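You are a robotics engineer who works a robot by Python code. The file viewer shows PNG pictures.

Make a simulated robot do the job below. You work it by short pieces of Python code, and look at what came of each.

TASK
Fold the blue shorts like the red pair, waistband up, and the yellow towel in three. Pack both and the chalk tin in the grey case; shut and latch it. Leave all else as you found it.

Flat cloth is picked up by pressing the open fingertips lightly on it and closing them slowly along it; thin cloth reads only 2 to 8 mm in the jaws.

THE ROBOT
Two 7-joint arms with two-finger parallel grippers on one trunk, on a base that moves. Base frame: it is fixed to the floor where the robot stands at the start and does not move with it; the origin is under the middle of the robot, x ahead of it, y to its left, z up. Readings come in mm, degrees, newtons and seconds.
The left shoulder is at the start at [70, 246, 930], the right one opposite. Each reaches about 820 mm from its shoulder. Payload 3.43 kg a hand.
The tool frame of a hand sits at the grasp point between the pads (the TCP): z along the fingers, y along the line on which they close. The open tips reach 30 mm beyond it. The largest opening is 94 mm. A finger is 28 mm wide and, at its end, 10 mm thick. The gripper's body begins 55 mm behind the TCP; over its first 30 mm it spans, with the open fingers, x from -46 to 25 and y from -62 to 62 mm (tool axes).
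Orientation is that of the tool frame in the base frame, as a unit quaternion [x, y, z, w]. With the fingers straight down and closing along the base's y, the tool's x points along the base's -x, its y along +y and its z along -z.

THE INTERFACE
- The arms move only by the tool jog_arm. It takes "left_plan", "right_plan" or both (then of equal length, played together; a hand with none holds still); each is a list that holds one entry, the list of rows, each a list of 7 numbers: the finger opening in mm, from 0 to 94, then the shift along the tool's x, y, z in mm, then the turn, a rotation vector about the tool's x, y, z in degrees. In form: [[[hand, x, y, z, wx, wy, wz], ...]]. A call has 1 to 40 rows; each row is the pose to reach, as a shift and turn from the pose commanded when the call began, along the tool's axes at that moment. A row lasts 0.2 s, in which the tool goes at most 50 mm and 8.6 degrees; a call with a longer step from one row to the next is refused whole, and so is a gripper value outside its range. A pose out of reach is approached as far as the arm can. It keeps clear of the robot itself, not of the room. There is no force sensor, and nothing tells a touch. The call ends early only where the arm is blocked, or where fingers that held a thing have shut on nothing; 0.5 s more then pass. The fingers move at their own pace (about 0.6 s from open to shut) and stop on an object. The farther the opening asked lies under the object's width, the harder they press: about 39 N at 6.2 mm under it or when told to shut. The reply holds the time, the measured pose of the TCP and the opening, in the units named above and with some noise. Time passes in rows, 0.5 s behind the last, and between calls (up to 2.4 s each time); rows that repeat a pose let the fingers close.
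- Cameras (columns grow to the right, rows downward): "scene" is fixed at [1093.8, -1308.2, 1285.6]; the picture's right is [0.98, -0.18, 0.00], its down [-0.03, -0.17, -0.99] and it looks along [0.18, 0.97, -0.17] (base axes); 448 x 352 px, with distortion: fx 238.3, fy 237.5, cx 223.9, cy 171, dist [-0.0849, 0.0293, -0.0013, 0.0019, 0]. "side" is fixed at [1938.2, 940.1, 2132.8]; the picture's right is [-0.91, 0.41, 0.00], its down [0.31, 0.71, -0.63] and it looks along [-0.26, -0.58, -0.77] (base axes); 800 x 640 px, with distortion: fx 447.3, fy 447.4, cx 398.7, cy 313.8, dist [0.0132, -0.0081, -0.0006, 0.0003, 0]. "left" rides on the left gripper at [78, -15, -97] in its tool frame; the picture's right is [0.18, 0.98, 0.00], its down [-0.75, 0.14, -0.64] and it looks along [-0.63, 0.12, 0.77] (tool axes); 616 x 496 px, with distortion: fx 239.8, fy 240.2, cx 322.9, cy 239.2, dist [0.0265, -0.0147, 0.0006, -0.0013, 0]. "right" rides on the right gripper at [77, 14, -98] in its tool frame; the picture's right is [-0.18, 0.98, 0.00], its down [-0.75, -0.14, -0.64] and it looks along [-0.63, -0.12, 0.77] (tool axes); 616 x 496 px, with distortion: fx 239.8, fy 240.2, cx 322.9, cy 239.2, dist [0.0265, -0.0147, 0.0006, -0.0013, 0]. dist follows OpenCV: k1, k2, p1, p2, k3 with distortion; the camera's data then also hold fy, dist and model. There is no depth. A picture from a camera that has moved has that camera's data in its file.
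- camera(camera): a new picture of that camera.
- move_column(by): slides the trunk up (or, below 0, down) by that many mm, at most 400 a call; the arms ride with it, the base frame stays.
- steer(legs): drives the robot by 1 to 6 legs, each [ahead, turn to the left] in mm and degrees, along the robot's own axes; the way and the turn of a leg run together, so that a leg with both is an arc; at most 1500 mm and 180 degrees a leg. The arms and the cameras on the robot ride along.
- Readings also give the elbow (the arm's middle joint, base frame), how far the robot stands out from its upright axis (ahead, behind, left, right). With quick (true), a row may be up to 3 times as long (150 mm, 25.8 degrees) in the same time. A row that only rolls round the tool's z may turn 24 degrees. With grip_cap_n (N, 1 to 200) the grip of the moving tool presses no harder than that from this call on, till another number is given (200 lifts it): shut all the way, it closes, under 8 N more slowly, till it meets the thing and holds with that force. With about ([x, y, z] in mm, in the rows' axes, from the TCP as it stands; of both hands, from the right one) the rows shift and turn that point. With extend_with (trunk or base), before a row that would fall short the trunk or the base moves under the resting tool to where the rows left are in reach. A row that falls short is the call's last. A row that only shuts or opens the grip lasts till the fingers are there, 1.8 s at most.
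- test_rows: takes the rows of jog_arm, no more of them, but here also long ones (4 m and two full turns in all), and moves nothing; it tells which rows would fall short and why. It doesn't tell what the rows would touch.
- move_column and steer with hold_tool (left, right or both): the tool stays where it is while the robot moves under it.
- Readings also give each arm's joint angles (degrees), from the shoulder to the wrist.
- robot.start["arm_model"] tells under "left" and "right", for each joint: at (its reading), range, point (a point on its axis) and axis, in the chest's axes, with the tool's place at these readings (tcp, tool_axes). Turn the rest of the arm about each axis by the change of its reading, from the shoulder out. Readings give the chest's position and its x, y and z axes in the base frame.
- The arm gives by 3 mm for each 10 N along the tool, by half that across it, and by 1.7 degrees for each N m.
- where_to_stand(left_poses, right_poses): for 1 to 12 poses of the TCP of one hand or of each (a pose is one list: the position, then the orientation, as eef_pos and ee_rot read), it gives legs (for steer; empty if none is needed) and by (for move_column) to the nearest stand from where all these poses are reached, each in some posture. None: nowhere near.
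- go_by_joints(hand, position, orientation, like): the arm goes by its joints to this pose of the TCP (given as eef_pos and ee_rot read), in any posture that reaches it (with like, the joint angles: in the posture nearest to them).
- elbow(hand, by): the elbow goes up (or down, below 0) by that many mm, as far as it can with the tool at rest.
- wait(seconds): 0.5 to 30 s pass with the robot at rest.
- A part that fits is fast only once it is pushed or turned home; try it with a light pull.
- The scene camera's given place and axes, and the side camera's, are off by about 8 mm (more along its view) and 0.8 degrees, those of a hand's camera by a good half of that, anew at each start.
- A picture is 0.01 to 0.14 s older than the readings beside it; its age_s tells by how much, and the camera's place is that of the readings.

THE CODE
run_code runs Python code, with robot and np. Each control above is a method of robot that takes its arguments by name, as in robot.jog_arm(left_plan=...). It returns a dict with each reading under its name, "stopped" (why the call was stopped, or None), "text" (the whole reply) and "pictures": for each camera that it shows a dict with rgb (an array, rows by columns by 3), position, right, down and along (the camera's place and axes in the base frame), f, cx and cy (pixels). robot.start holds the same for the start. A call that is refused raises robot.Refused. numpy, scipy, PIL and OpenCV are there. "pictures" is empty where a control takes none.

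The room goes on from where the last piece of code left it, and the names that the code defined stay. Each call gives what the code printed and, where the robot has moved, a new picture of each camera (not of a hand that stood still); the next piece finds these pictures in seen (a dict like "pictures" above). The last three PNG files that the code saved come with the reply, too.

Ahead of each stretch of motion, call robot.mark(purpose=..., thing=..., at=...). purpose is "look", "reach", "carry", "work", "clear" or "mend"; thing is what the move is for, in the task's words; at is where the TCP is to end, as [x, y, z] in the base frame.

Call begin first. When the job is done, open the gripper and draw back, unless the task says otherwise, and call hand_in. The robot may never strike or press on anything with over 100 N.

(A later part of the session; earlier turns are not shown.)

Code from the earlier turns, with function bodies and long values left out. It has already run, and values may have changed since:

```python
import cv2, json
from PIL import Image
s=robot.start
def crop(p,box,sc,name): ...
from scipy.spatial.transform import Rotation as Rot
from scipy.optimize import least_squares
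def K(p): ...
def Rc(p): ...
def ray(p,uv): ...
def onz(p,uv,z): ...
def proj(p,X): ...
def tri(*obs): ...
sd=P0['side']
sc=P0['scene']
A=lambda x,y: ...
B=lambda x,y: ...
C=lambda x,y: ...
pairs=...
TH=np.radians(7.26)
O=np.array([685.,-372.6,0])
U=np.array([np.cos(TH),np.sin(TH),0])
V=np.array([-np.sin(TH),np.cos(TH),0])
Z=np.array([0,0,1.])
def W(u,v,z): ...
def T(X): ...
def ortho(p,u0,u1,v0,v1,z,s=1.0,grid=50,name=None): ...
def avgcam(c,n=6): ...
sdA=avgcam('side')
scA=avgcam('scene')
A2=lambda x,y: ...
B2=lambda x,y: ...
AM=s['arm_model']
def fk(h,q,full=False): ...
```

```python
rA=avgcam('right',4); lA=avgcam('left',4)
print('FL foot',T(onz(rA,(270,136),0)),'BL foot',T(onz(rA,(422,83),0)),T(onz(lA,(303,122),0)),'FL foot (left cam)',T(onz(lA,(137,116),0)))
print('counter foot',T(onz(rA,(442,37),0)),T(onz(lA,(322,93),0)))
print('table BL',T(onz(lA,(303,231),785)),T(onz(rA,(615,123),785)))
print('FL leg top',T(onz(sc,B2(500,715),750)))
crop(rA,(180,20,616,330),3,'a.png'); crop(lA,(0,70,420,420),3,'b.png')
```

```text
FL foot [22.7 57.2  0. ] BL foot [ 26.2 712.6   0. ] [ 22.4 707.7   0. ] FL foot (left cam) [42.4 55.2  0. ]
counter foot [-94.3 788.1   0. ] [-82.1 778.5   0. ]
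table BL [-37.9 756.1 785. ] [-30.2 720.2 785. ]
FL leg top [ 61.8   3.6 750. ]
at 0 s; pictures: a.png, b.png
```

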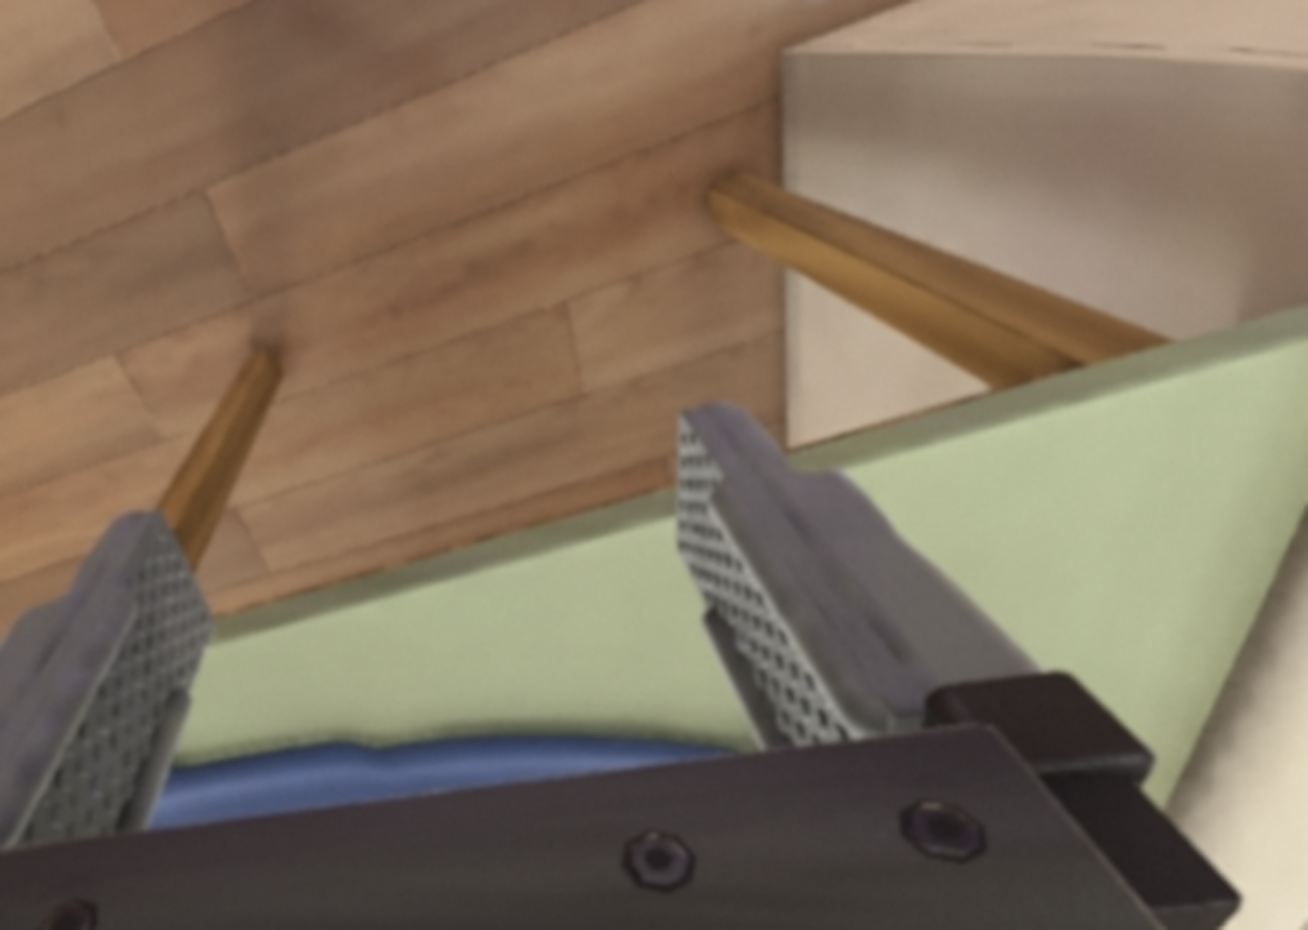

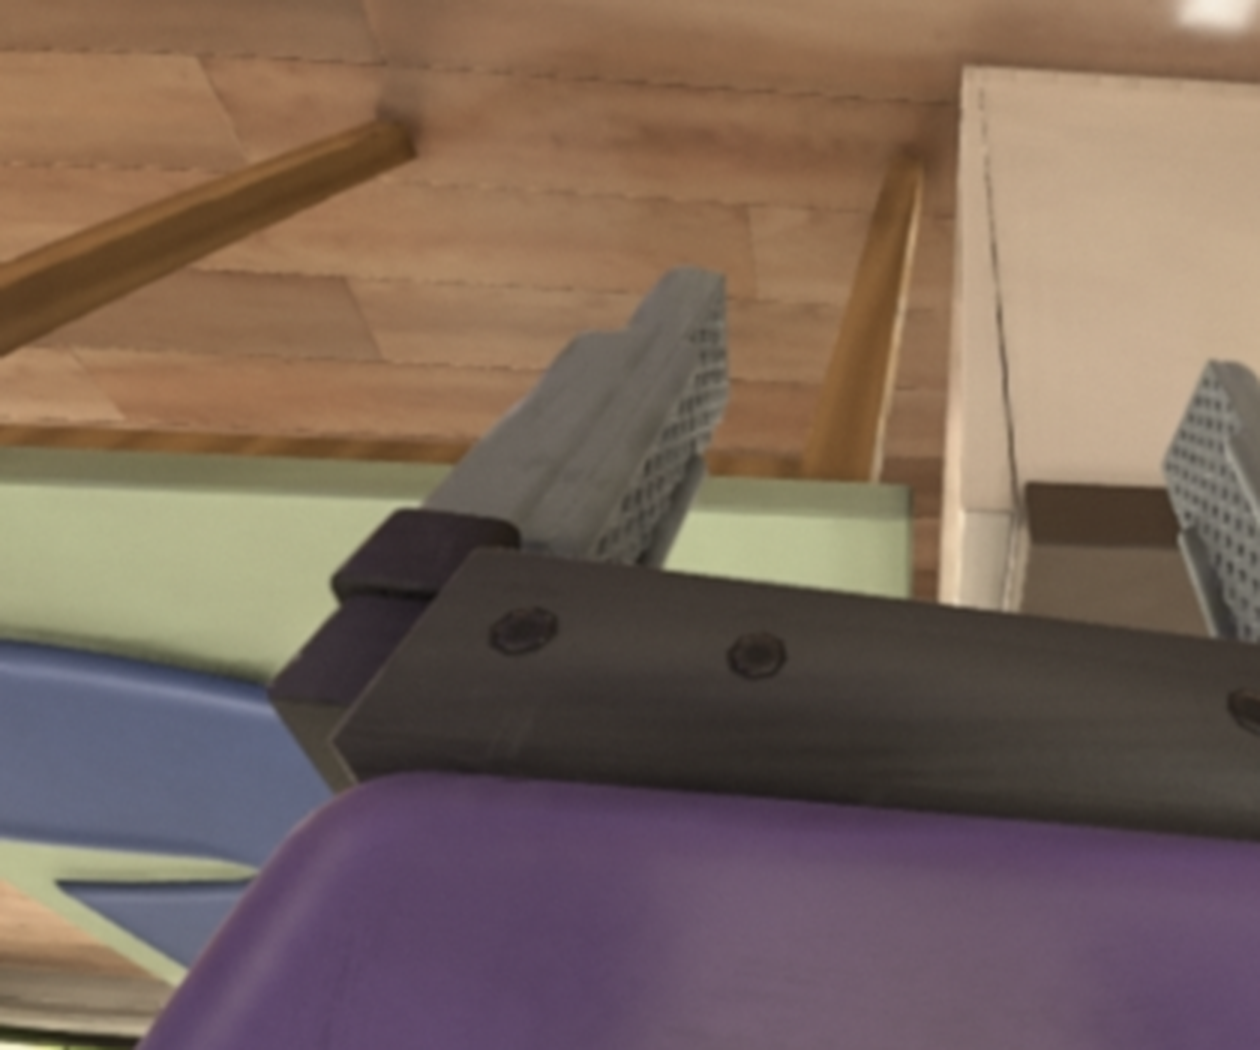

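```python
LIM=np.array(AM['left']['range'])
def jac(h,q):
    pos,Rt,pts,axs=fk(h,q,True)
    J=np.zeros((6,7))
    for i in range(7):
        J[:3,i]=np.cross(axs[i],pos-pts[i]); J[3:,i]=axs[i]*200
    return pos,Rt,J,pts
def ik(h,p,R,q0,it=80,pull=0.0,margin=2):
    q=np.array(q0,float); mid=LIM.mean(1); half=(LIM[:,1]-LIM[:,0])/2
    for k in range(it):
        pos,Rt,J,_=jac(h,q)
        e=np.r_[p-pos,200*Rot.from_matrix(R@Rt.T).as_rotvec()]
        n=np.linalg.norm(e)
        if n<0.3 and (pull==0 or k>30): break
        if n>80: e*=80/n
        act=np.ones(7,bool)
        for _ in range(3):
            Ja=J*act; Jp=Ja.T@np.linalg.inv(Ja@Ja.T+25*np.eye(6)); dq=np.degrees(Jp@e)
            if pull and k<it-10:
                g=-((q-mid)/half)**5*pull*act; dq+= (np.eye(7)-Jp@Ja)@g
            bad=((q+dq<LIM[:,0]+margin)&(dq<0))|((q+dq>LIM[:,1]-margin)&(dq>0))
            if not (bad&act).any(): break
            act&=~bad
        q=np.clip(q+dq,LIM[:,0]+margin,LIM[:,1]-margin)
    pos,Rt=fk(h,q); return q,np.linalg.norm(p-pos),np.degrees(Rot.from_matrix(R@Rt.T).magnitude())
def Rdown(yaw):  # tool down; yaw 0: x=-X, closing along Y
    return Rot.from_euler('z',yaw,degrees=True).as_matrix()@np.diag([-1.,1,-1])
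rng=np.random.default_rng(0)
def sols(h,p,R,n=30):
    out=[]
    for _ in range(n):
        q0=LIM[:,0]+rng.random(7)*(LIM[:,1]-LIM[:,0]); q0[3]=70
        q,e,a=ik(h,np.array(p,float),R,q0,pull=6)
        if e<1 and a<0.5 and not any(np.abs(q-o).max()<12 for o in out): out.append(q)
    return out
for h,p in(('right',[640,-300,-250]),('right',[330,-300,-250])):
  for yaw in(0,90,-90):
    print(h,p,yaw)
    for q in sols(h,p,Rdown(yaw),16): print('   ',q.round(0),'elbow',fk(h,q,True)[2][3].round(0))
```

```text
right [640, -300, -250] 0
    [ 99.  33.  60.  58. -44. -87.  45.] elbow [ 326. -383.   26.]
    [  80.   36.   98.   58.  -65. -106.   55.] elbow [ 318. -393.  -40.]
    [114.  14.  14.  58. 139.  69. 165.] elbow [ 339. -312.   89.]
right [640, -300, -250] 90
    [109.  25.  35.  58. -25. -76. -55.] elbow [ 333. -352.   66.]
    [100.  32.  57.  58.  88.  86.  84.] elbow [ 327. -380.   31.]
    [112.  21.  27.  58. 123.  73.  80.] elbow [ 335. -338.   76.]
    [115.   2.  -7.  58.  25. -67. -80.] elbow [ 345. -260.   95.]
    [ 86.  36.  85.  58. -58. -99. -38.] elbow [ 320. -394.  -18.]
    [ 82.  36.  95.  58.  52. 104.  79.] elbow [ 319. -394.  -34.]
    [ 101.  -21.  -56.   58. -140.   85.   36.] elbow [ 347. -166.   35.]
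    [  75.   35.  109.   58.  -70. -111.  -34.] elbow [ 316. -390.  -58.]
right [640, -300, -250] -90
    [115.   3.  -6.  58.  24. -67. 101.] elbow [ 344. -263.   95.]
    [ 98.  34.  63.  58. -46. -89. 136.] elbow [ 325. -384.   21.]
    [  82.   36.   93.   58.   53.  103. -101.] elbow [ 319. -394.  -31.]
    [113.  -5. -19.  58.  42. -69.  94.] elbow [ 347. -231.   89.]
    [108.  27.  39.  58. 107.  78. -97.] elbow [ 332. -359.   59.]
    [ 106.  -16.  -42.   58. -152.   78. -138.] elbow [ 348. -185.   59.]
    [ 97.  34.  64.  58.  81.  89. -96.] elbow [ 325. -385.   19.]
right [330, -300, -250] 0
    [ 152.  -17.  -16.  140. -130.   31.  111.] elbow [ 228. -169.  232.]
    [166.  71.  -3. 140. -70. -77.  74.] elbow [ 120. -521.   81.]
    [154.  -9. -13. 140.  48. -24. -42.] elbow [ 223. -209.  245.]
    [155.  -2. -12. 140.  27. -20. -26.] elbow [ 217. -245.  251.]
    [ 72.  90.  95. 140. -70. -98.  80.] elbow [  97. -536.   -6.]
    [108.  90.  59. 140. -70. -98.  80.] elbow [  97. -536.   -7.]
    [158.  11. -10. 140. -17. -20.  13.] elbow [ 204. -306.  251.]
    [156.   3. -11. 140.  11. -19. -13.] elbow [ 213. -266.  253.]
right [330, -300, -250] 90
    [ 40.  90. 127. 140.  50.  98. 111.] elbow [  97. -536.   -5.]
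    [ 54.  90. 113. 140.  50.  98. 111.] elbow [  97. -536.   -6.]
    [ 57.  90. 110. 140. -70. -98. -10.] elbow [  97. -536.   -6.]
    [ -57.   90. -136.  140.  -70.  -98.  -10.] elbow [  97. -536.   -8.]
    [ 152.  -16.  -15.  140. -132.   30.   23.] elbow [ 227. -176.  235.]
    [ 76.  90.  91. 140.  50.  98. 111.] elbow [  97. -536.   -6.]
    [160.  27.  -7. 140. -50. -31. -44.] elbow [ 184. -381.  231.]
    [ -57.   90. -136.  140.   50.   98.  110.] elbow [  97. -536.   -8.]
    [165.  63.  -3. 140.  74.  68. 123.] elbow [ 132. -505.  117.]
    [ 156.    2.  -11.  140.   13.  -19. -105.] elbow [ 213. -264.  253.]
    [ 155.   -5.  -13.  140. -153.   22.   44.] elbow [ 220. -228.  249.]
right [330, -300, -250] -90
    [ 61.  90. 106. 140.  50.  98. -69.] elbow [  97. -536.   -6.]
    [161.  35.  -6. 140. 103.  38. -56.] elbow [ 174. -413.  215.]
    [153. -14. -15. 140.  59. -28.  41.] elbow [ 226. -186.  238.]
at 0 s; pictures: none, as the robot has not moved
```

```python
ST={'r':s}; CMD={}; OPEN={'left':94.,'right':94.}; LOG=[]
def meas(h,r=None):
    r=r or ST['r']; return np.array(r[h+'_eef_pos'],float),Rot.from_quat(r[h+'_ee_rot']).as_matrix()
def sync(hs=('left','right')):
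    for h in hs: CMD[h]=meas(h)
def base():
    r=ST['r']; c=np.array(r['chest position'],float); ax=np.array(r['chest axes'],float)
    return T(c),np.degrees(np.arctan2(ax[0][1],ax[0][0])-TH)
def rep(r=None):
    if r is not None: ST['r']=r; LOG.append({k:v for k,v in r.items() if k!='pictures'})
    r=ST['r']
    print('t',r['time'],'stopped',r['stopped'],'chest',base()[0],'head %.1f'%base()[1])
    for h in('left','right'):
        p,R=meas(h); e=(T(p)-T(CMD[h][0])) if h in CMD else 0
        print(' ',h,T(p),'err',e,'open',r[h+'_opening'],'q',np.round(r[h+'_joint angles']).astype(int),'elb',T(r[h+'_elbow']).round())
sync()
robot.mark(purpose='reach',thing='blue shorts',at=W(660,80,960).tolist())
r=robot.move_column(by=170); ST['r']=r; sync()
r=robot.steer(legs=[[230,-11],[190,22]]); ST['r']=r; sync(); rep(r); print(r['text'])
```

```text
t 7.3 stopped None chest [-214.3  379.6 1100.2] head 3.8
  left [ 183.7  783.3 1120.7] err [0. 0. 0.] open 94.0 q [168 -15 -33 104  46 -89 -11] elb [ -73.  576. 1373.]
  right [ 274.5  378.7 1191.8] err [0. 0. 0.] open 94.0 q [ 140   11   66   70   98  121 -170] elb [  70.  122. 1314.]
time: 7.3
left_eef_pos: [768.2, 427.6, 1120.7]
left_ee_rot: [-0.097, 0.995, 0.0, 0.001]
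left_opening: 94.0
left_joint angles: [167.9, -15.1, -33.3, 104.2, 45.9, -88.7, -10.7]
left_elbow: [540.0, 190.0, 1373.0]
right_eef_pos: [909.4, 37.7, 1191.8]
right_ee_rot: [-0.096, 0.995, 0.0, 0.001]
right_opening: 94.0
right_joint angles: [139.9, 11.2, 65.5, 69.7, 97.6, 121.0, -170.5]
right_elbow: [739.0, -243.0, 1314.0]
trunk travel left (down, up): [-680.0, 160.0]
robot x, y, heading: [426.6, -19.3, 10.9]
stands out: [540.0, 270.0, 440.0, 360.0]
chest position: [424.4, -23.1, 1100.2]
chest axes: [[0.9814, 0.1922, 0.0009], [-0.1922, 0.9814, 0.0004], [-0.0008, -0.0006, 1.0]]
at 7 s; pictures: scene, right, left, side
```

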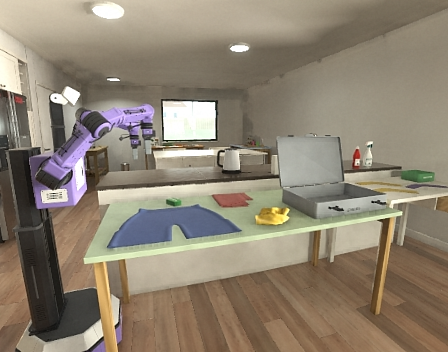

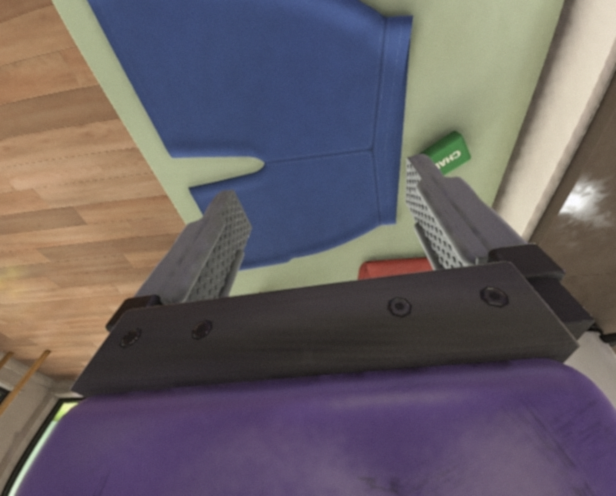

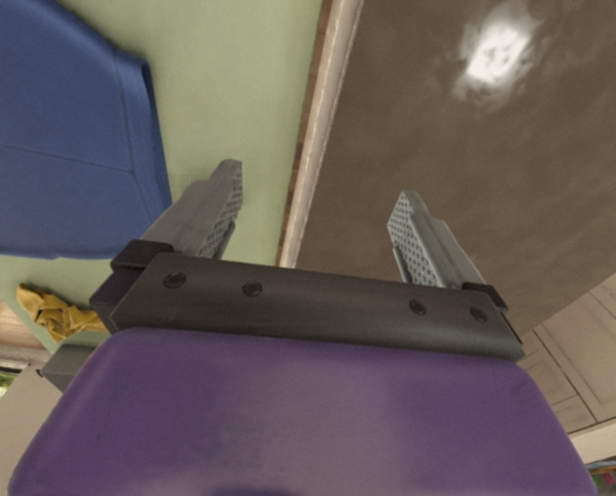

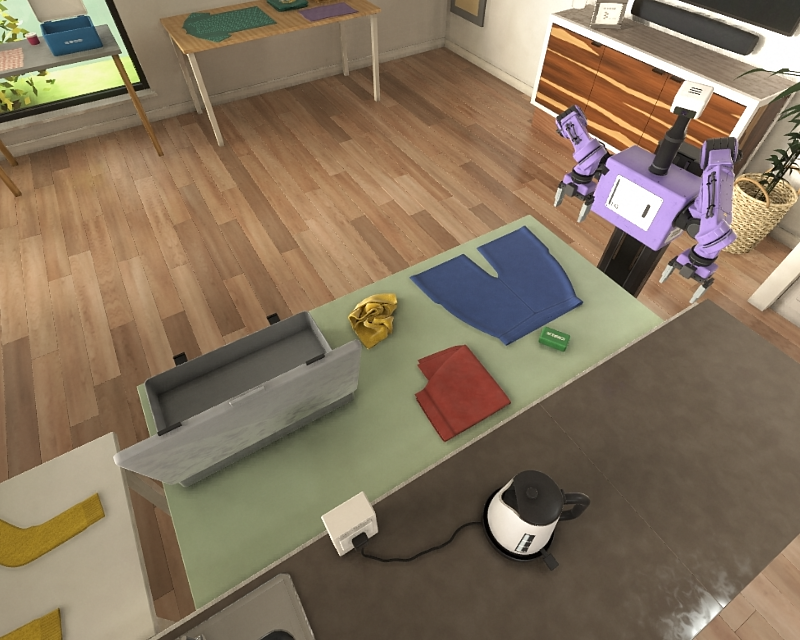

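```python
r1=avgcam('right',4); l1=avgcam('left',4); sd1=avgcam('side',4); sc1=avgcam('scene',6)
def cropg(p,box,sc,name,step=20,marks=None):
    im=Image.fromarray(np.asarray(p['rgb']).astype(np.uint8)).crop(box)
    im=np.array(im.resize((int(im.width*sc),int(im.height*sc)),Image.LANCZOS))
    if step:
        for x in range(int(np.ceil(box[0]/step)*step),box[2],step):
            X=int((x+0.5-box[0])*sc); cv2.line(im,(X,0),(X,8),(255,255,0),1); cv2.putText(im,str(x),(X-10,20),0,0.35,(255,255,0),1)
        for y in range(int(np.ceil(box[1]/step)*step),box[3],step):
            Y=int((y+0.5-box[1])*sc); cv2.line(im,(0,Y),(8,Y),(0,255,255),1); cv2.putText(im,str(y),(10,Y+4),0,0.35,(0,255,255),1)
    if marks is not None:
        for m in proj(p,marks):
            cv2.circle(im,(int((m[0]+0.5-box[0])*sc),int((m[1]+0.5-box[1])*sc)),3,(255,0,255),1)
    Image.fromarray(im).save(name); return im
cropg(r1,(40,0,520,300),3,'a.png',0); cropg(l1,(0,0,380,400),3,'b.png',0); cropg(sc1,(0,90,170,352),5,'c.png',0);
```

```text
at 7 s; pictures: a.png, b.png, c.png
```

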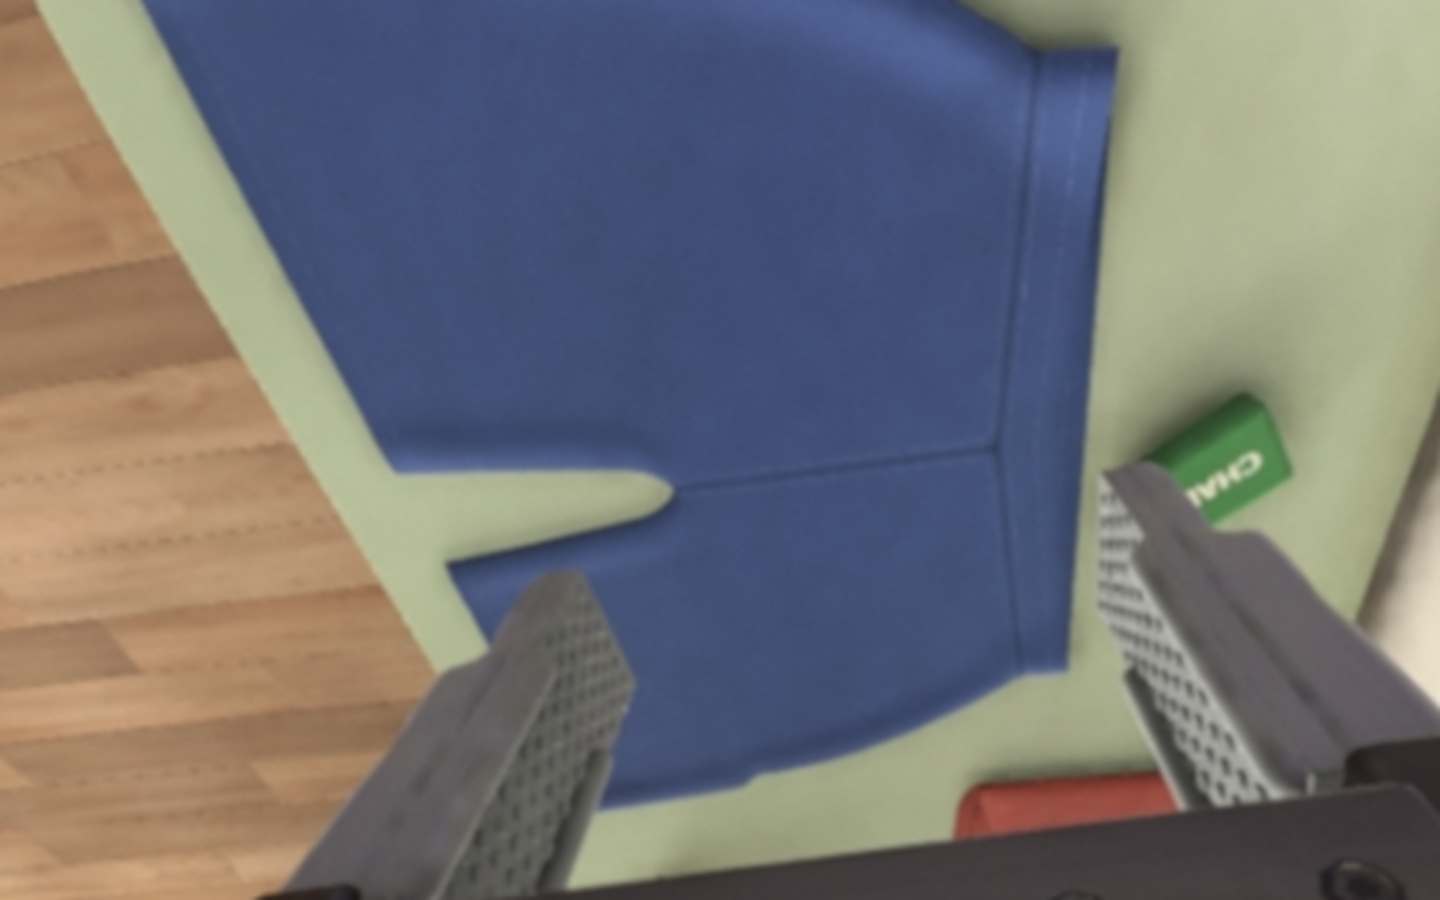

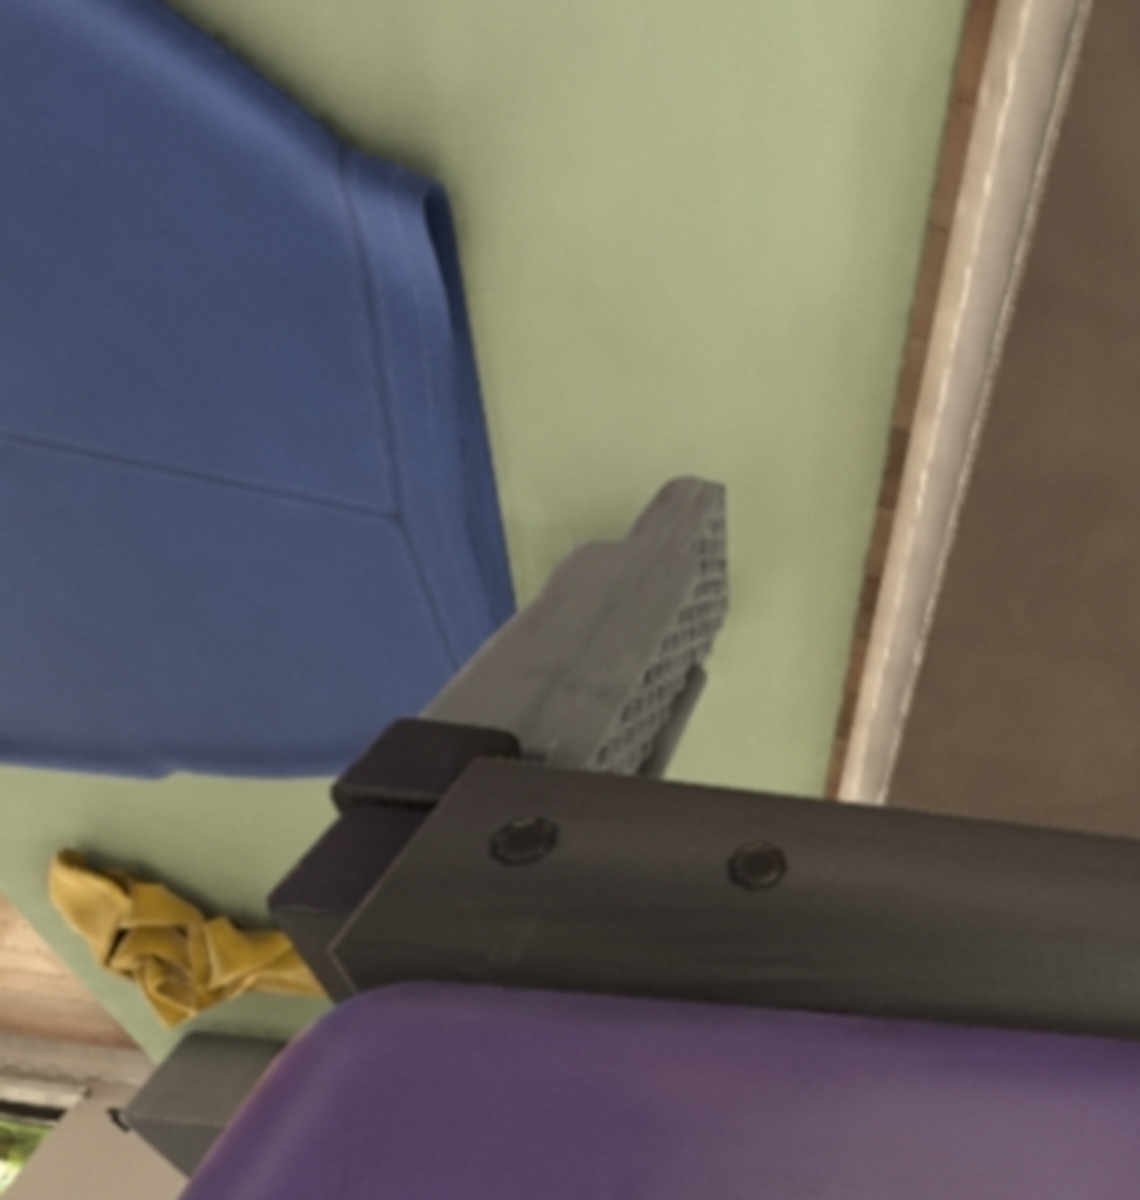

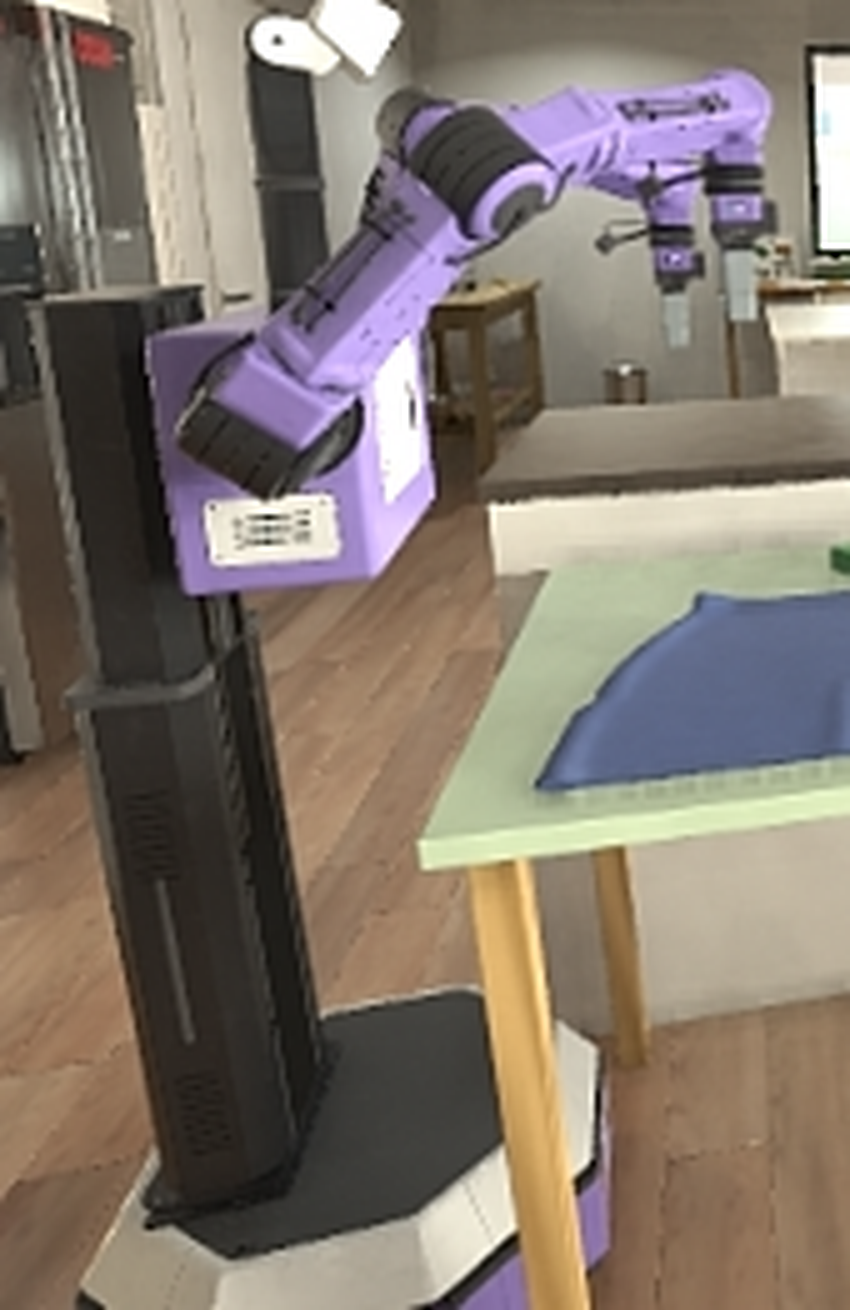

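```python
R1=lambda x,y:(40+x/3-0.5,y/3-0.5); L1=lambda x,y:(x/3-0.5,y/3-0.5); C1=lambda x,y:(x/5-0.5,90+y/5-0.5)
R0=lambda x,y:(180+x/3-0.5,20+y/3-0.5); L0=lambda x,y:(x/3-0.5,70+y/3-0.5)
OBS=[]  # (cam name, picture, point id or known xyz, uv, sigma px)
for k,(a,c) in pairs.items():
    OBS+= [('side',sd,k,a,0.7),('scene',sc,k,c,0.6)]
OBS+=[('side',sd,'yoke',A(819,453),.5),('side',sd,'stepR',A(432,414),1),('side',sd,'wRs',A(675,551),.8),('side',sd,'wLs',A(985,382),.8),('scene',sc,'stepR',C(630,396),.8)]
for k,uv,sg in[('hemLi',(394,473),.8),('hemRi',(446,565),.8),('crotch',(673,491),.8),('yoke',(996,449),.5),('wL',(1119,46),2),('wR',(1068,670),1.5),('wLs',(1036,52),2),('wRs',(1019,673),1.5),('stepR',(752,780),1.5)]:
    OBS.append(('right',r1,k,R1(*uv),sg))
for k,uv,sg in[('yoke',(399,518),.5),('wL',(442,183),2),('wLs',(343,150),2),('stepR',(165,775),1.5),('caseFL',(122,1110),1.5)]:
    OBS.append(('left',l1,k,L1(*uv),sg))
OBS+=[('right',rA,'cfoot',R0(784,50),.7),('left',lA,'cfoot',L0(964,67),.7),('left',lA,'tabBL',L0(912,515),1.5),('scene',sc,'tabBL',C1(549,570),.7),('left',lA,'hemRi',L0(56,882),1),
 ('right',rA,'BLfoot',R0(722,188),2),('left',lA,'BLfoot',L0(905,152),2),('scene',sc,'BLfoot',C1(635,1063),1.5)]
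def tipW(r,h,sy): p,R=meas(h,r); return p+R@np.array([0,sy*(r[h+'_opening']/2+5),29.])
OBS+=[('side',sd,tipW(s,'left',1),A2(545,818),1),('side',sd,tipW(s,'left',-1),A2(452,742),1),('side',sd,tipW(s,'right',1),A2(197,508),1),('side',sd,tipW(s,'right',-1),A2(123,450),1),
 ('scene',sc,tipW(s,'left',1),B2(440,318),.7),('scene',sc,tipW(s,'left',-1),B2(408,334),.7),('scene',sc,tipW(s,'right',1),B2(352,335),.7),('scene',sc,tipW(s,'right',-1),B2(310,358),.7),
 ('scene',sc,tipW(ST['r'],'right',-1),C1(742,320),.7),('scene',sc,tipW(ST['r'],'left',-1),C1(678,346),.7)]
rS=ST['r']
FING=[('right',r1,meas('right',rS),[(1,1,R1(1103,472)),(-1,1,R1(1100,610)),(1,-1,R1(582,573)),(-1,-1,R1(635,685))]),
      ('left',l1,meas('left',rS),[(1,-1,L1(725,485)),(-1,-1,L1(728,610)),(1,1,L0(1212,362)),(-1,1,L0(1165,465))])]
CAL={c:np.zeros(6) for c in('scene','side','left','right')}
def cal(p,c,d=None):
    d=CAL[c] if d is None else d; q=dict(p); R=Rc(p)
    q['position']=np.array(p['position'])+R.T@d[:3]
    R2=Rot.from_rotvec(np.radians(d[3:])).as_matrix()@R
    q['right'],q['down'],q['along']=R2; return q
def bundle(extra=None,verbose=True):
    names=sorted({o[2] for o in OBS if isinstance(o[2],str)}); cams=list(CAL)
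    X0=[tri(*[(cal(o[1],o[0]),o[3]) for o in OBS if isinstance(o[2],str) and o[2]==n])[0] for n in names]
    x0=np.r_[np.concatenate([CAL[c] for c in cams]),np.concatenate(X0),12.,780.]
    def res(x):
        D={c:x[6*i:6*i+6] for i,c in enumerate(cams)}; X={n:x[24+3*i:27+3*i] for i,n in enumerate(names)}; w,zt=x[-2:]
        out=[];cache={}
        for c,p,k,uv,sg in OBS:
            if id(p) not in cache: cache[id(p)]=cal(p,c,D[c])
            out+=list((proj(cache[id(p)],X[k] if isinstance(k,str) else k)[0]-uv)/sg)
        for c,p,(tp,tR),L in FING:
            q=cal(p,c,D[c])
            for sx,sy,uv in L: out+=list((proj(q,tp+tR@np.array([sx*w,sy*47,30]))[0]-uv)/2.0)
        for c in cams:
            sp,sr=(7,.6) if c in('scene','side') else (3.5,.35)
            out+=list(D[c][:3]/sp)+list(D[c][3:]/sr)
        out+=[X['cfoot'][2]/2,X['BLfoot'][2]/5]+[(X[k][2]-zt)/1 for k in('tabFL','tabFR','tabBL')]+[(X['yoke'][2]-zt-6)/3,(X['caseFL'][2]-X['caseFR'][2])/1,(X['lidL'][2]-X['lidR'][2])/2]
        if extra: out+=extra(X,zt)
        return np.array(out)
    f=least_squares(res,x0,loss='soft_l1'); x=f.x
    for i,c in enumerate(cams): CAL[c]=x[6*i:6*i+6]
    X={n:x[24+3*i:27+3*i] for i,n in enumerate(names)}
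    if verbose:
        print('cost',f.cost,'n',len(f.fun),'w,zt',x[-2:],'sd zt',np.sqrt(np.linalg.inv(f.jac.T@f.jac)[-1,-1]))
        for c in cams: print(c,CAL[c][:3],np.array2string(CAL[c][3:],precision=2))
        for n in names: print(n,T(X[n]))
        for i,o in enumerate(OBS):
            e=f.fun[2*i:2*i+2]
            if np.abs(e).max()>1.8: print('  big',o[0],o[2],e)
    return X,x[-1]
XP,ZT=bundle()
```

```text
cost 22.245978060571872 n 194 w,zt [ 13.5 779.9] sd zt 2.4648032763757004
scene [ -0.3  -0.8 -13.2] [ 0.15  0.07 -0.12]
side [-3.7 -1.9 -8. ] [ 0.14  0.23 -0.07]
left [0.  6.1 1.5] [-0.2  -0.15  0.03]
right [ 1.2  1.4 10.9] [ 0.04  0.16 -0.49]
BLfoot [ 29.8 703.4  -0.2]
caseFL [1165.1   74.6  881.4]
caseFR [1735.    76.   881.4]
cfoot [-85.  781.    0.5]
crotch [393.6 239.9 784.5]
hemLi [358.   51.1 783.7]
hemLo [ 78.   48.7 789. ]
hemRi [429.   52.1 784.2]
hemRo [707.3  51.  786.2]
latchL [1281.4   -3.3  850.2]
latchR [1619.4   -4.3  849.4]
lidL [1164.5  531.2 1237.2]
lidR [1735.8  530.3 1236.9]
red1 [730.1 722.5 793.7]
red2 [993.  718.5 787.3]
red3 [713.6 447.9 785.3]
stepR [686.4 229.8 785.3]
tabBL [ -9.4 757.6 779.9]
tabFL [ -3.5  -8.5 780.2]
tabFR [1788.6   -3.3  779.8]
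wL [199.6 529.6 795.1]
wLs [196.7 487.8 792.7]
wR [586.8 530.  788.2]
wRs [587.3 487.1 785.3]
yoke [393.1 467.1 785.5]
  big left cfoot [ 1.9 -0.5]
at 7 s; pictures: none, as the robot has not moved
```

```python
def toR(X,r=None):
    r=r or ST['r']; c=np.array(r['chest position'],float); ax=np.array(r['chest axes'],float); c[2]=0
    return ax@(np.array(X)-c)
scc=cal(sc1,'scene')
for z in(230,250,270):
    print(z,'plate',[toR(onz(scc,C1(*u),z))[:2].round() for u in[(235,1257),(415,1213),(505,1140),(470,990),(420,992)]],'col',[toR(onz(scc,C1(*u),z))[:2].round() for u in[(285,1190),(330,1060),(300,1130)]])
for z in(170,190,210):
    print(z,'rim',[toR(onz(scc,C1(*u),z))[:2].round() for u in[(597,1160),(598,1045),(520,1235),(80,1300)]])
def rayplaneR(p,uv,axis,val):
    o,d=ray(p,uv); o2=toR(o); d2=toR(o+d)-o2; return o2+d2*(val-o2[axis])/d2[axis]
print('chest bottom',rayplaneR(scc,C1(372,578),1,-175),rayplaneR(scc,C1(185,593),1,-175),rayplaneR(scc,C1(433,495),1,175))
print('column collar',rayplaneR(scc,C1(205,680),1,-90),rayplaneR(scc,C1(258,615),1,90))
print('FL foot',T(onz(cal(rA,'right'),R0(262,350),0)),T(onz(cal(lA,'left'),L0(400,135),0)))
for u in[(470,868),(535,860),(520,1235),(578,1240)]:
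    o,d=ray(scc,C1(*u)); o2=T(o); d2=T(o+d)-o2; print('leg',o2+d2*(48-o2[1])/d2[1])
```

```text
230 plate [array([ -90., -162.]), array([  75., -164.]), array([156., -83.]), array([ 81., 227.]), array([ 16., 245.])] col [array([-66., -82.]), array([-70., 133.]), array([-74.,  11.])]
250 plate [array([ -81., -186.]), array([  81., -187.]), array([ 161., -108.]), array([ 88., 197.]), array([ 24., 214.])] col [array([ -57., -107.]), array([-61., 104.]), array([-65., -15.])]
270 plate [array([ -71., -209.]), array([  88., -211.]), array([ 165., -133.]), array([ 94., 166.]), array([ 31., 183.])] col [array([ -48., -132.]), array([-52.,  75.]), array([-56., -42.])]
170 rim [array([250., -79.]), array([244., 135.]), array([ 172., -165.]), array([-252.,  -94.])]
190 rim [array([ 252., -103.]), array([247., 108.]), array([ 176., -187.]), array([-241., -117.])]
210 rim [array([ 255., -126.]), array([250.,  80.]), array([ 180., -209.]), array([-229., -140.])]
chest bottom [ 126.3 -175.   942.5] [ -28.  -175.   944.8] [124.6 175.  940.8]
column collar [-53.2 -90.  830.2] [-54.4  90.  837. ]
FL foot [24.3 45.9  0. ] [41.4 43.3  0. ]
leg [ 17.4  48.  721.3]
leg [ 70.7  48.  720.9]
leg [ 14.3  48.  333.6]
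leg [ 63.7  48.  314.3]
at 7 s; pictures: none, as the robot has not moved
```

```python
from scipy.interpolate import PchipInterpolator, CubicSpline
from scipy.spatial.transform import Slerp
RT=np.array([U,V,Z]).T
def ori(cam,tilt=(0,0,0)):
    """tool down, hand camera on the side 'cam' (deg in table frame); then turned by rotvec tilt (table frame)"""
    a=np.radians(cam); x=np.array([np.cos(a),np.sin(a),0]); z=np.array([0,0,-1.])
    return RT@Rot.from_rotvec(np.radians(tilt)).as_matrix()@np.array([x,np.cross(z,x),z]).T
def tip(u,v,z,R): return W(u,v,z)-30*R[:,2]      # TCP for a given fingertip place
def tipT(h,cmd=True):
    p,R=CMD[h] if cmd else meas(h); return T(p+30*R[:,2])
def torows(h,poses):
    p0,R0=CMD[h]
    return [[float(o)]+[float(x) for x in R0.T@(p-p0)]+[float(x) for x in np.degrees(Rot.from_matrix(R0.T@R).as_rotvec())] for p,R,o in poses]
def curve(h,keys,n,ease=True,ts=None):
    """keys: list of (tip uvz, R, opening); smooth path from the commanded pose, n rows"""
    P=np.array([tipT(h)]+[k[0] for k in keys],float); Rs=[CMD[h][1]]+[k[1] for k in keys]; Os=[OPEN[h]]+[k[2] for k in keys]
    if ts is None:
        d=np.linalg.norm(np.diff(P,axis=0),axis=1); a=np.array([np.degrees(Rot.from_matrix(Rs[i].T@Rs[i+1]).magnitude()) for i in range(len(keys))])
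        ts=np.r_[0,np.cumsum(np.maximum(np.maximum(d,a*5.5),1e-3))]
    else: ts=np.r_[0,ts]
    ts=ts/ts[-1]; x=np.arange(1,n+1)/n
    if ease:
        e=min(0.3,2.5/n); vv=1/(1-e); x=np.where(x<e,vv*x*x/(2*e),np.where(x>1-e,1-vv*(1-x)**2/(2*e),vv*(x-e/2)))
    x=np.clip(x,0,1); pp=PchipInterpolator(ts,P)(x); RR=Slerp(ts,Rot.from_matrix(Rs))(x).as_matrix(); oo=np.interp(x,ts,Os)
    return [(tip(*p,R),R,o) for p,R,o in zip(pp,RR,oo)]
def steps(h,poses):
    L=[CMD[h]]+[(p,R) for p,R,o in poses]
    return max(np.linalg.norm(L[i+1][0]-L[i][0]) for i in range(len(poses))),max(np.degrees(Rot.from_matrix(L[i][1].T@L[i+1][1]).magnitude()) for i in range(len(poses)))
def plan(left=None,right=None,v=38,n=None,ts=None,ease=True):
    Ks={h:k for h,k in(('left',left),('right',right)) if k}
    for m in([n] if n else range(2,41)):
        out={h:curve(h,k,m,ease,ts) for h,k in Ks.items()}
        if n or all(steps(h,p)[0]<=v and steps(h,p)[1]<=8.0 for h,p in out.items()): return out
    raise Exception('too long')
def run(pl,test=False,quiet=False,**kw):
    a={h+'_plan':[torows(h,p)] for h,p in pl.items()}
    if test: t=robot.test_rows(**a); print(t['text']); return t
    r=robot.jog_arm(**a,**kw); ST['r']=r
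    for h,p in pl.items(): CMD[h]=(p[-1][0],p[-1][1]); OPEN[h]=p[-1][2]
    if r['stopped']: print(r['text'][:700])
    if not quiet: rep(r)
    if r['stopped']: sync(list(pl))
    return r
def go(left=None,right=None,v=38,n=None,ts=None,ease=True,test=False,quiet=False,**kw):
    return run(plan(left,right,v,n,ts,ease),test,quiet,**kw)
def drive(legs,**kw):
    r=robot.steer(legs=legs,**kw); ST['r']=r; sync(); rep(r)
    if r['stopped']: print(r['text'][:600])
    return r
robot.mark(purpose='reach',thing='blue shorts',at=W(688,74,880).tolist())
drive([[100,-14],[99,19]])
Rh=ori(90); Rw=ori(90)
go(left=[((570,508,850),Rw,46),((570,508,782),Rw,46)],right=[((688,74,850),Rh,46),((688,74,782),Rh,46)],test=True);
```

```text
t 10.3 stopped None chest [ -14.9  374.  1100.2] head 8.9
  left [ 345.3  811.6 1120.4] err [0. 0. 0.] open 94.0 q [168 -15 -33 104  46 -89 -11] elb [ 108.  583. 1373.]
  right [ 472.3  416.8 1191.3] err [0. 0. 0.] open 94.0 q [ 140   11   66   70   98  121 -170] elb [ 291.  143. 1313.]
every row is in reach
at 10 s; pictures: scene, right, left, side
```

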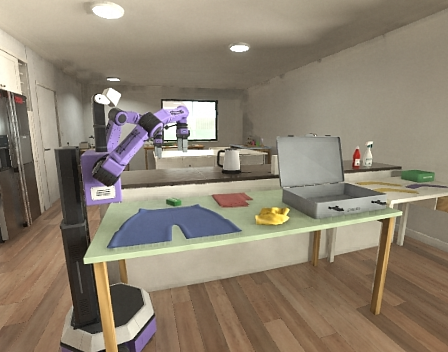

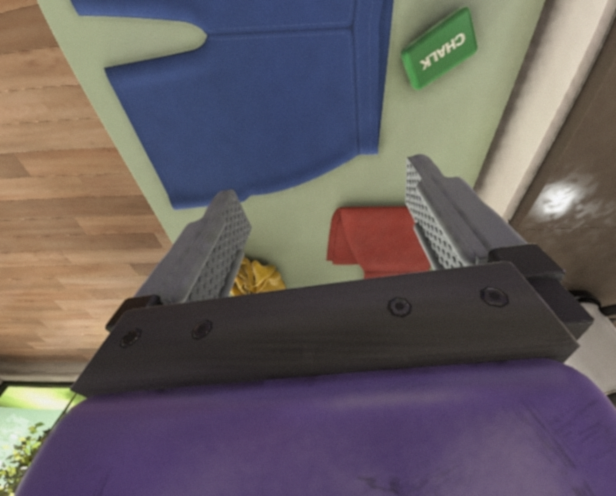

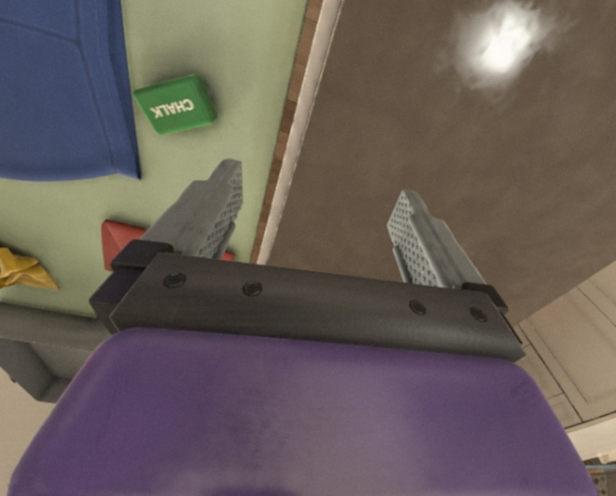

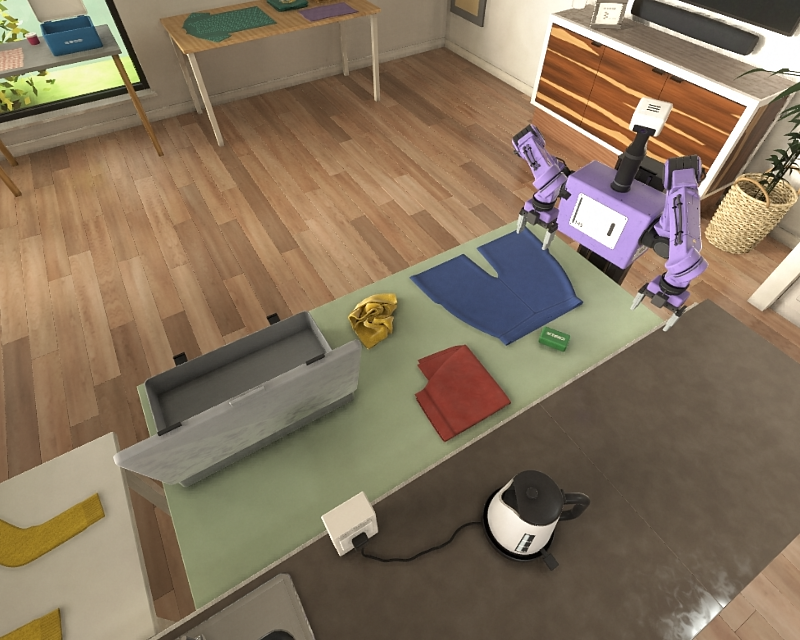

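```python
r2=avgcam('right',4); l2=avgcam('left',4)
robot.mark(purpose='reach',thing='blue shorts',at=W(688,74,870).tolist())
go(left=[((530,570,930),ori(110),60),((570,508,840),Rw,46)],right=[((640,140,930),ori(110),60),((688,74,840),Rh,46)],v=45)
```

```text
t 14.1 stopped None chest [ -14.4  374.  1100.9] head 9.0
  left [570.6 508.1 869.3] err [ 0.6  0.1 -0.7] open 45.6 q [119 -15  17  61  10 -68 -55] elb [ 283.  589. 1212.]
  right [689.2  74.  870.1] err [1.2 0.  0.1] open 47.2 q [ 101   34   51   44   94   90 -106] elb [ 363.   38. 1131.]
at 14 s; pictures: scene, right, left, side
```

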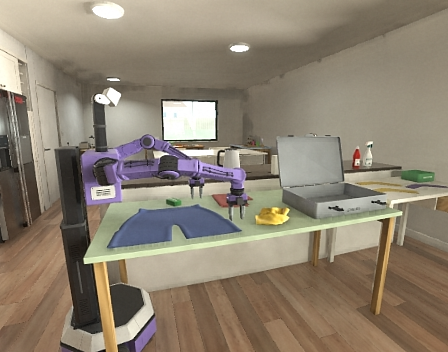

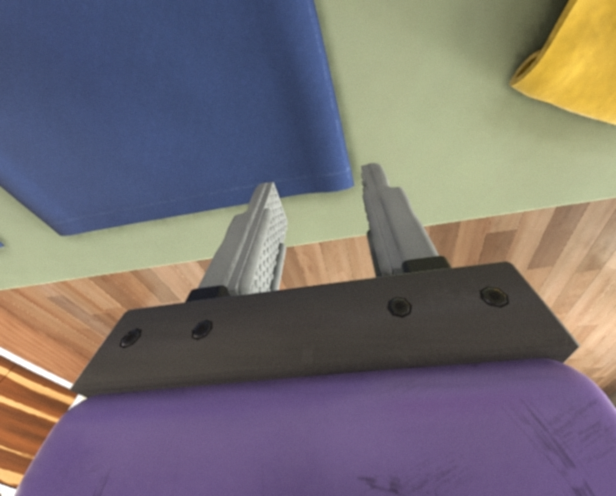

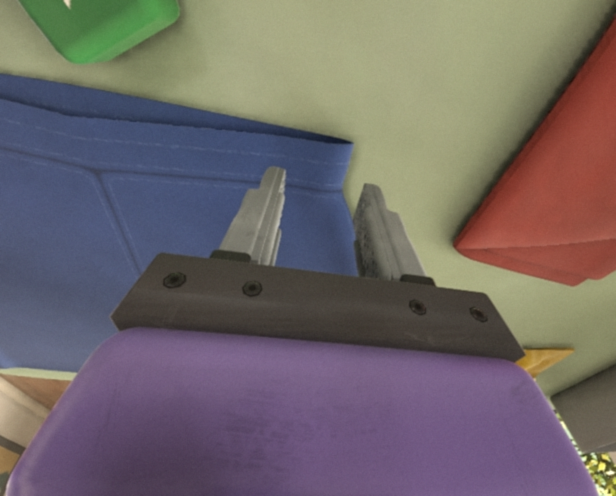

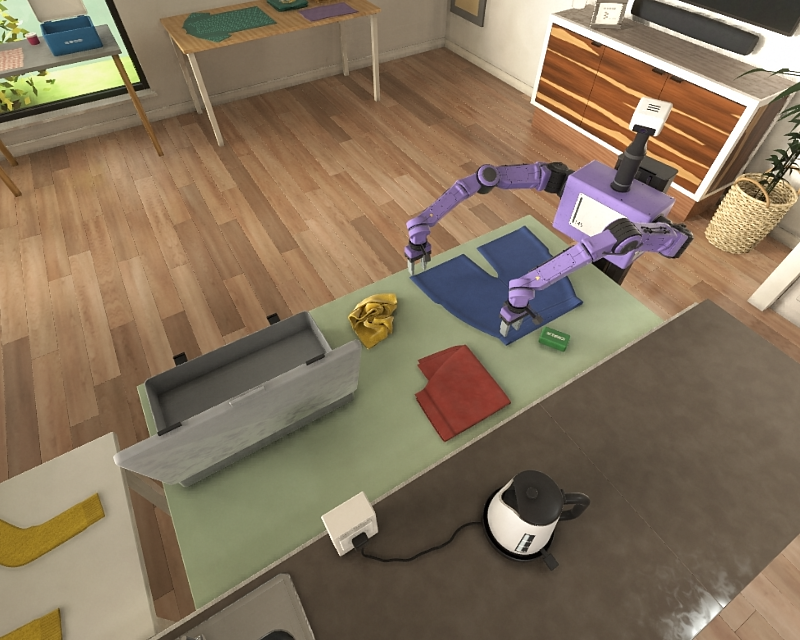

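```python
r3=avgcam('right',4); l3=avgcam('left',4); rS3=ST['r']
cropg(r3,(0,0,460,300),3,'a.png',0); cropg(l3,(0,0,616,320),2.5,'b.png',0)
a=cropg(r2,(60,0,500,300),3,'c.png',0); b=cropg(l2,(0,0,240,300),3,'d.png',0)
Image.fromarray(np.hstack([a,b])).save('c.png')
import os; os.remove('d.png')
```

```text
at 14 s; pictures: a.png, b.png
```

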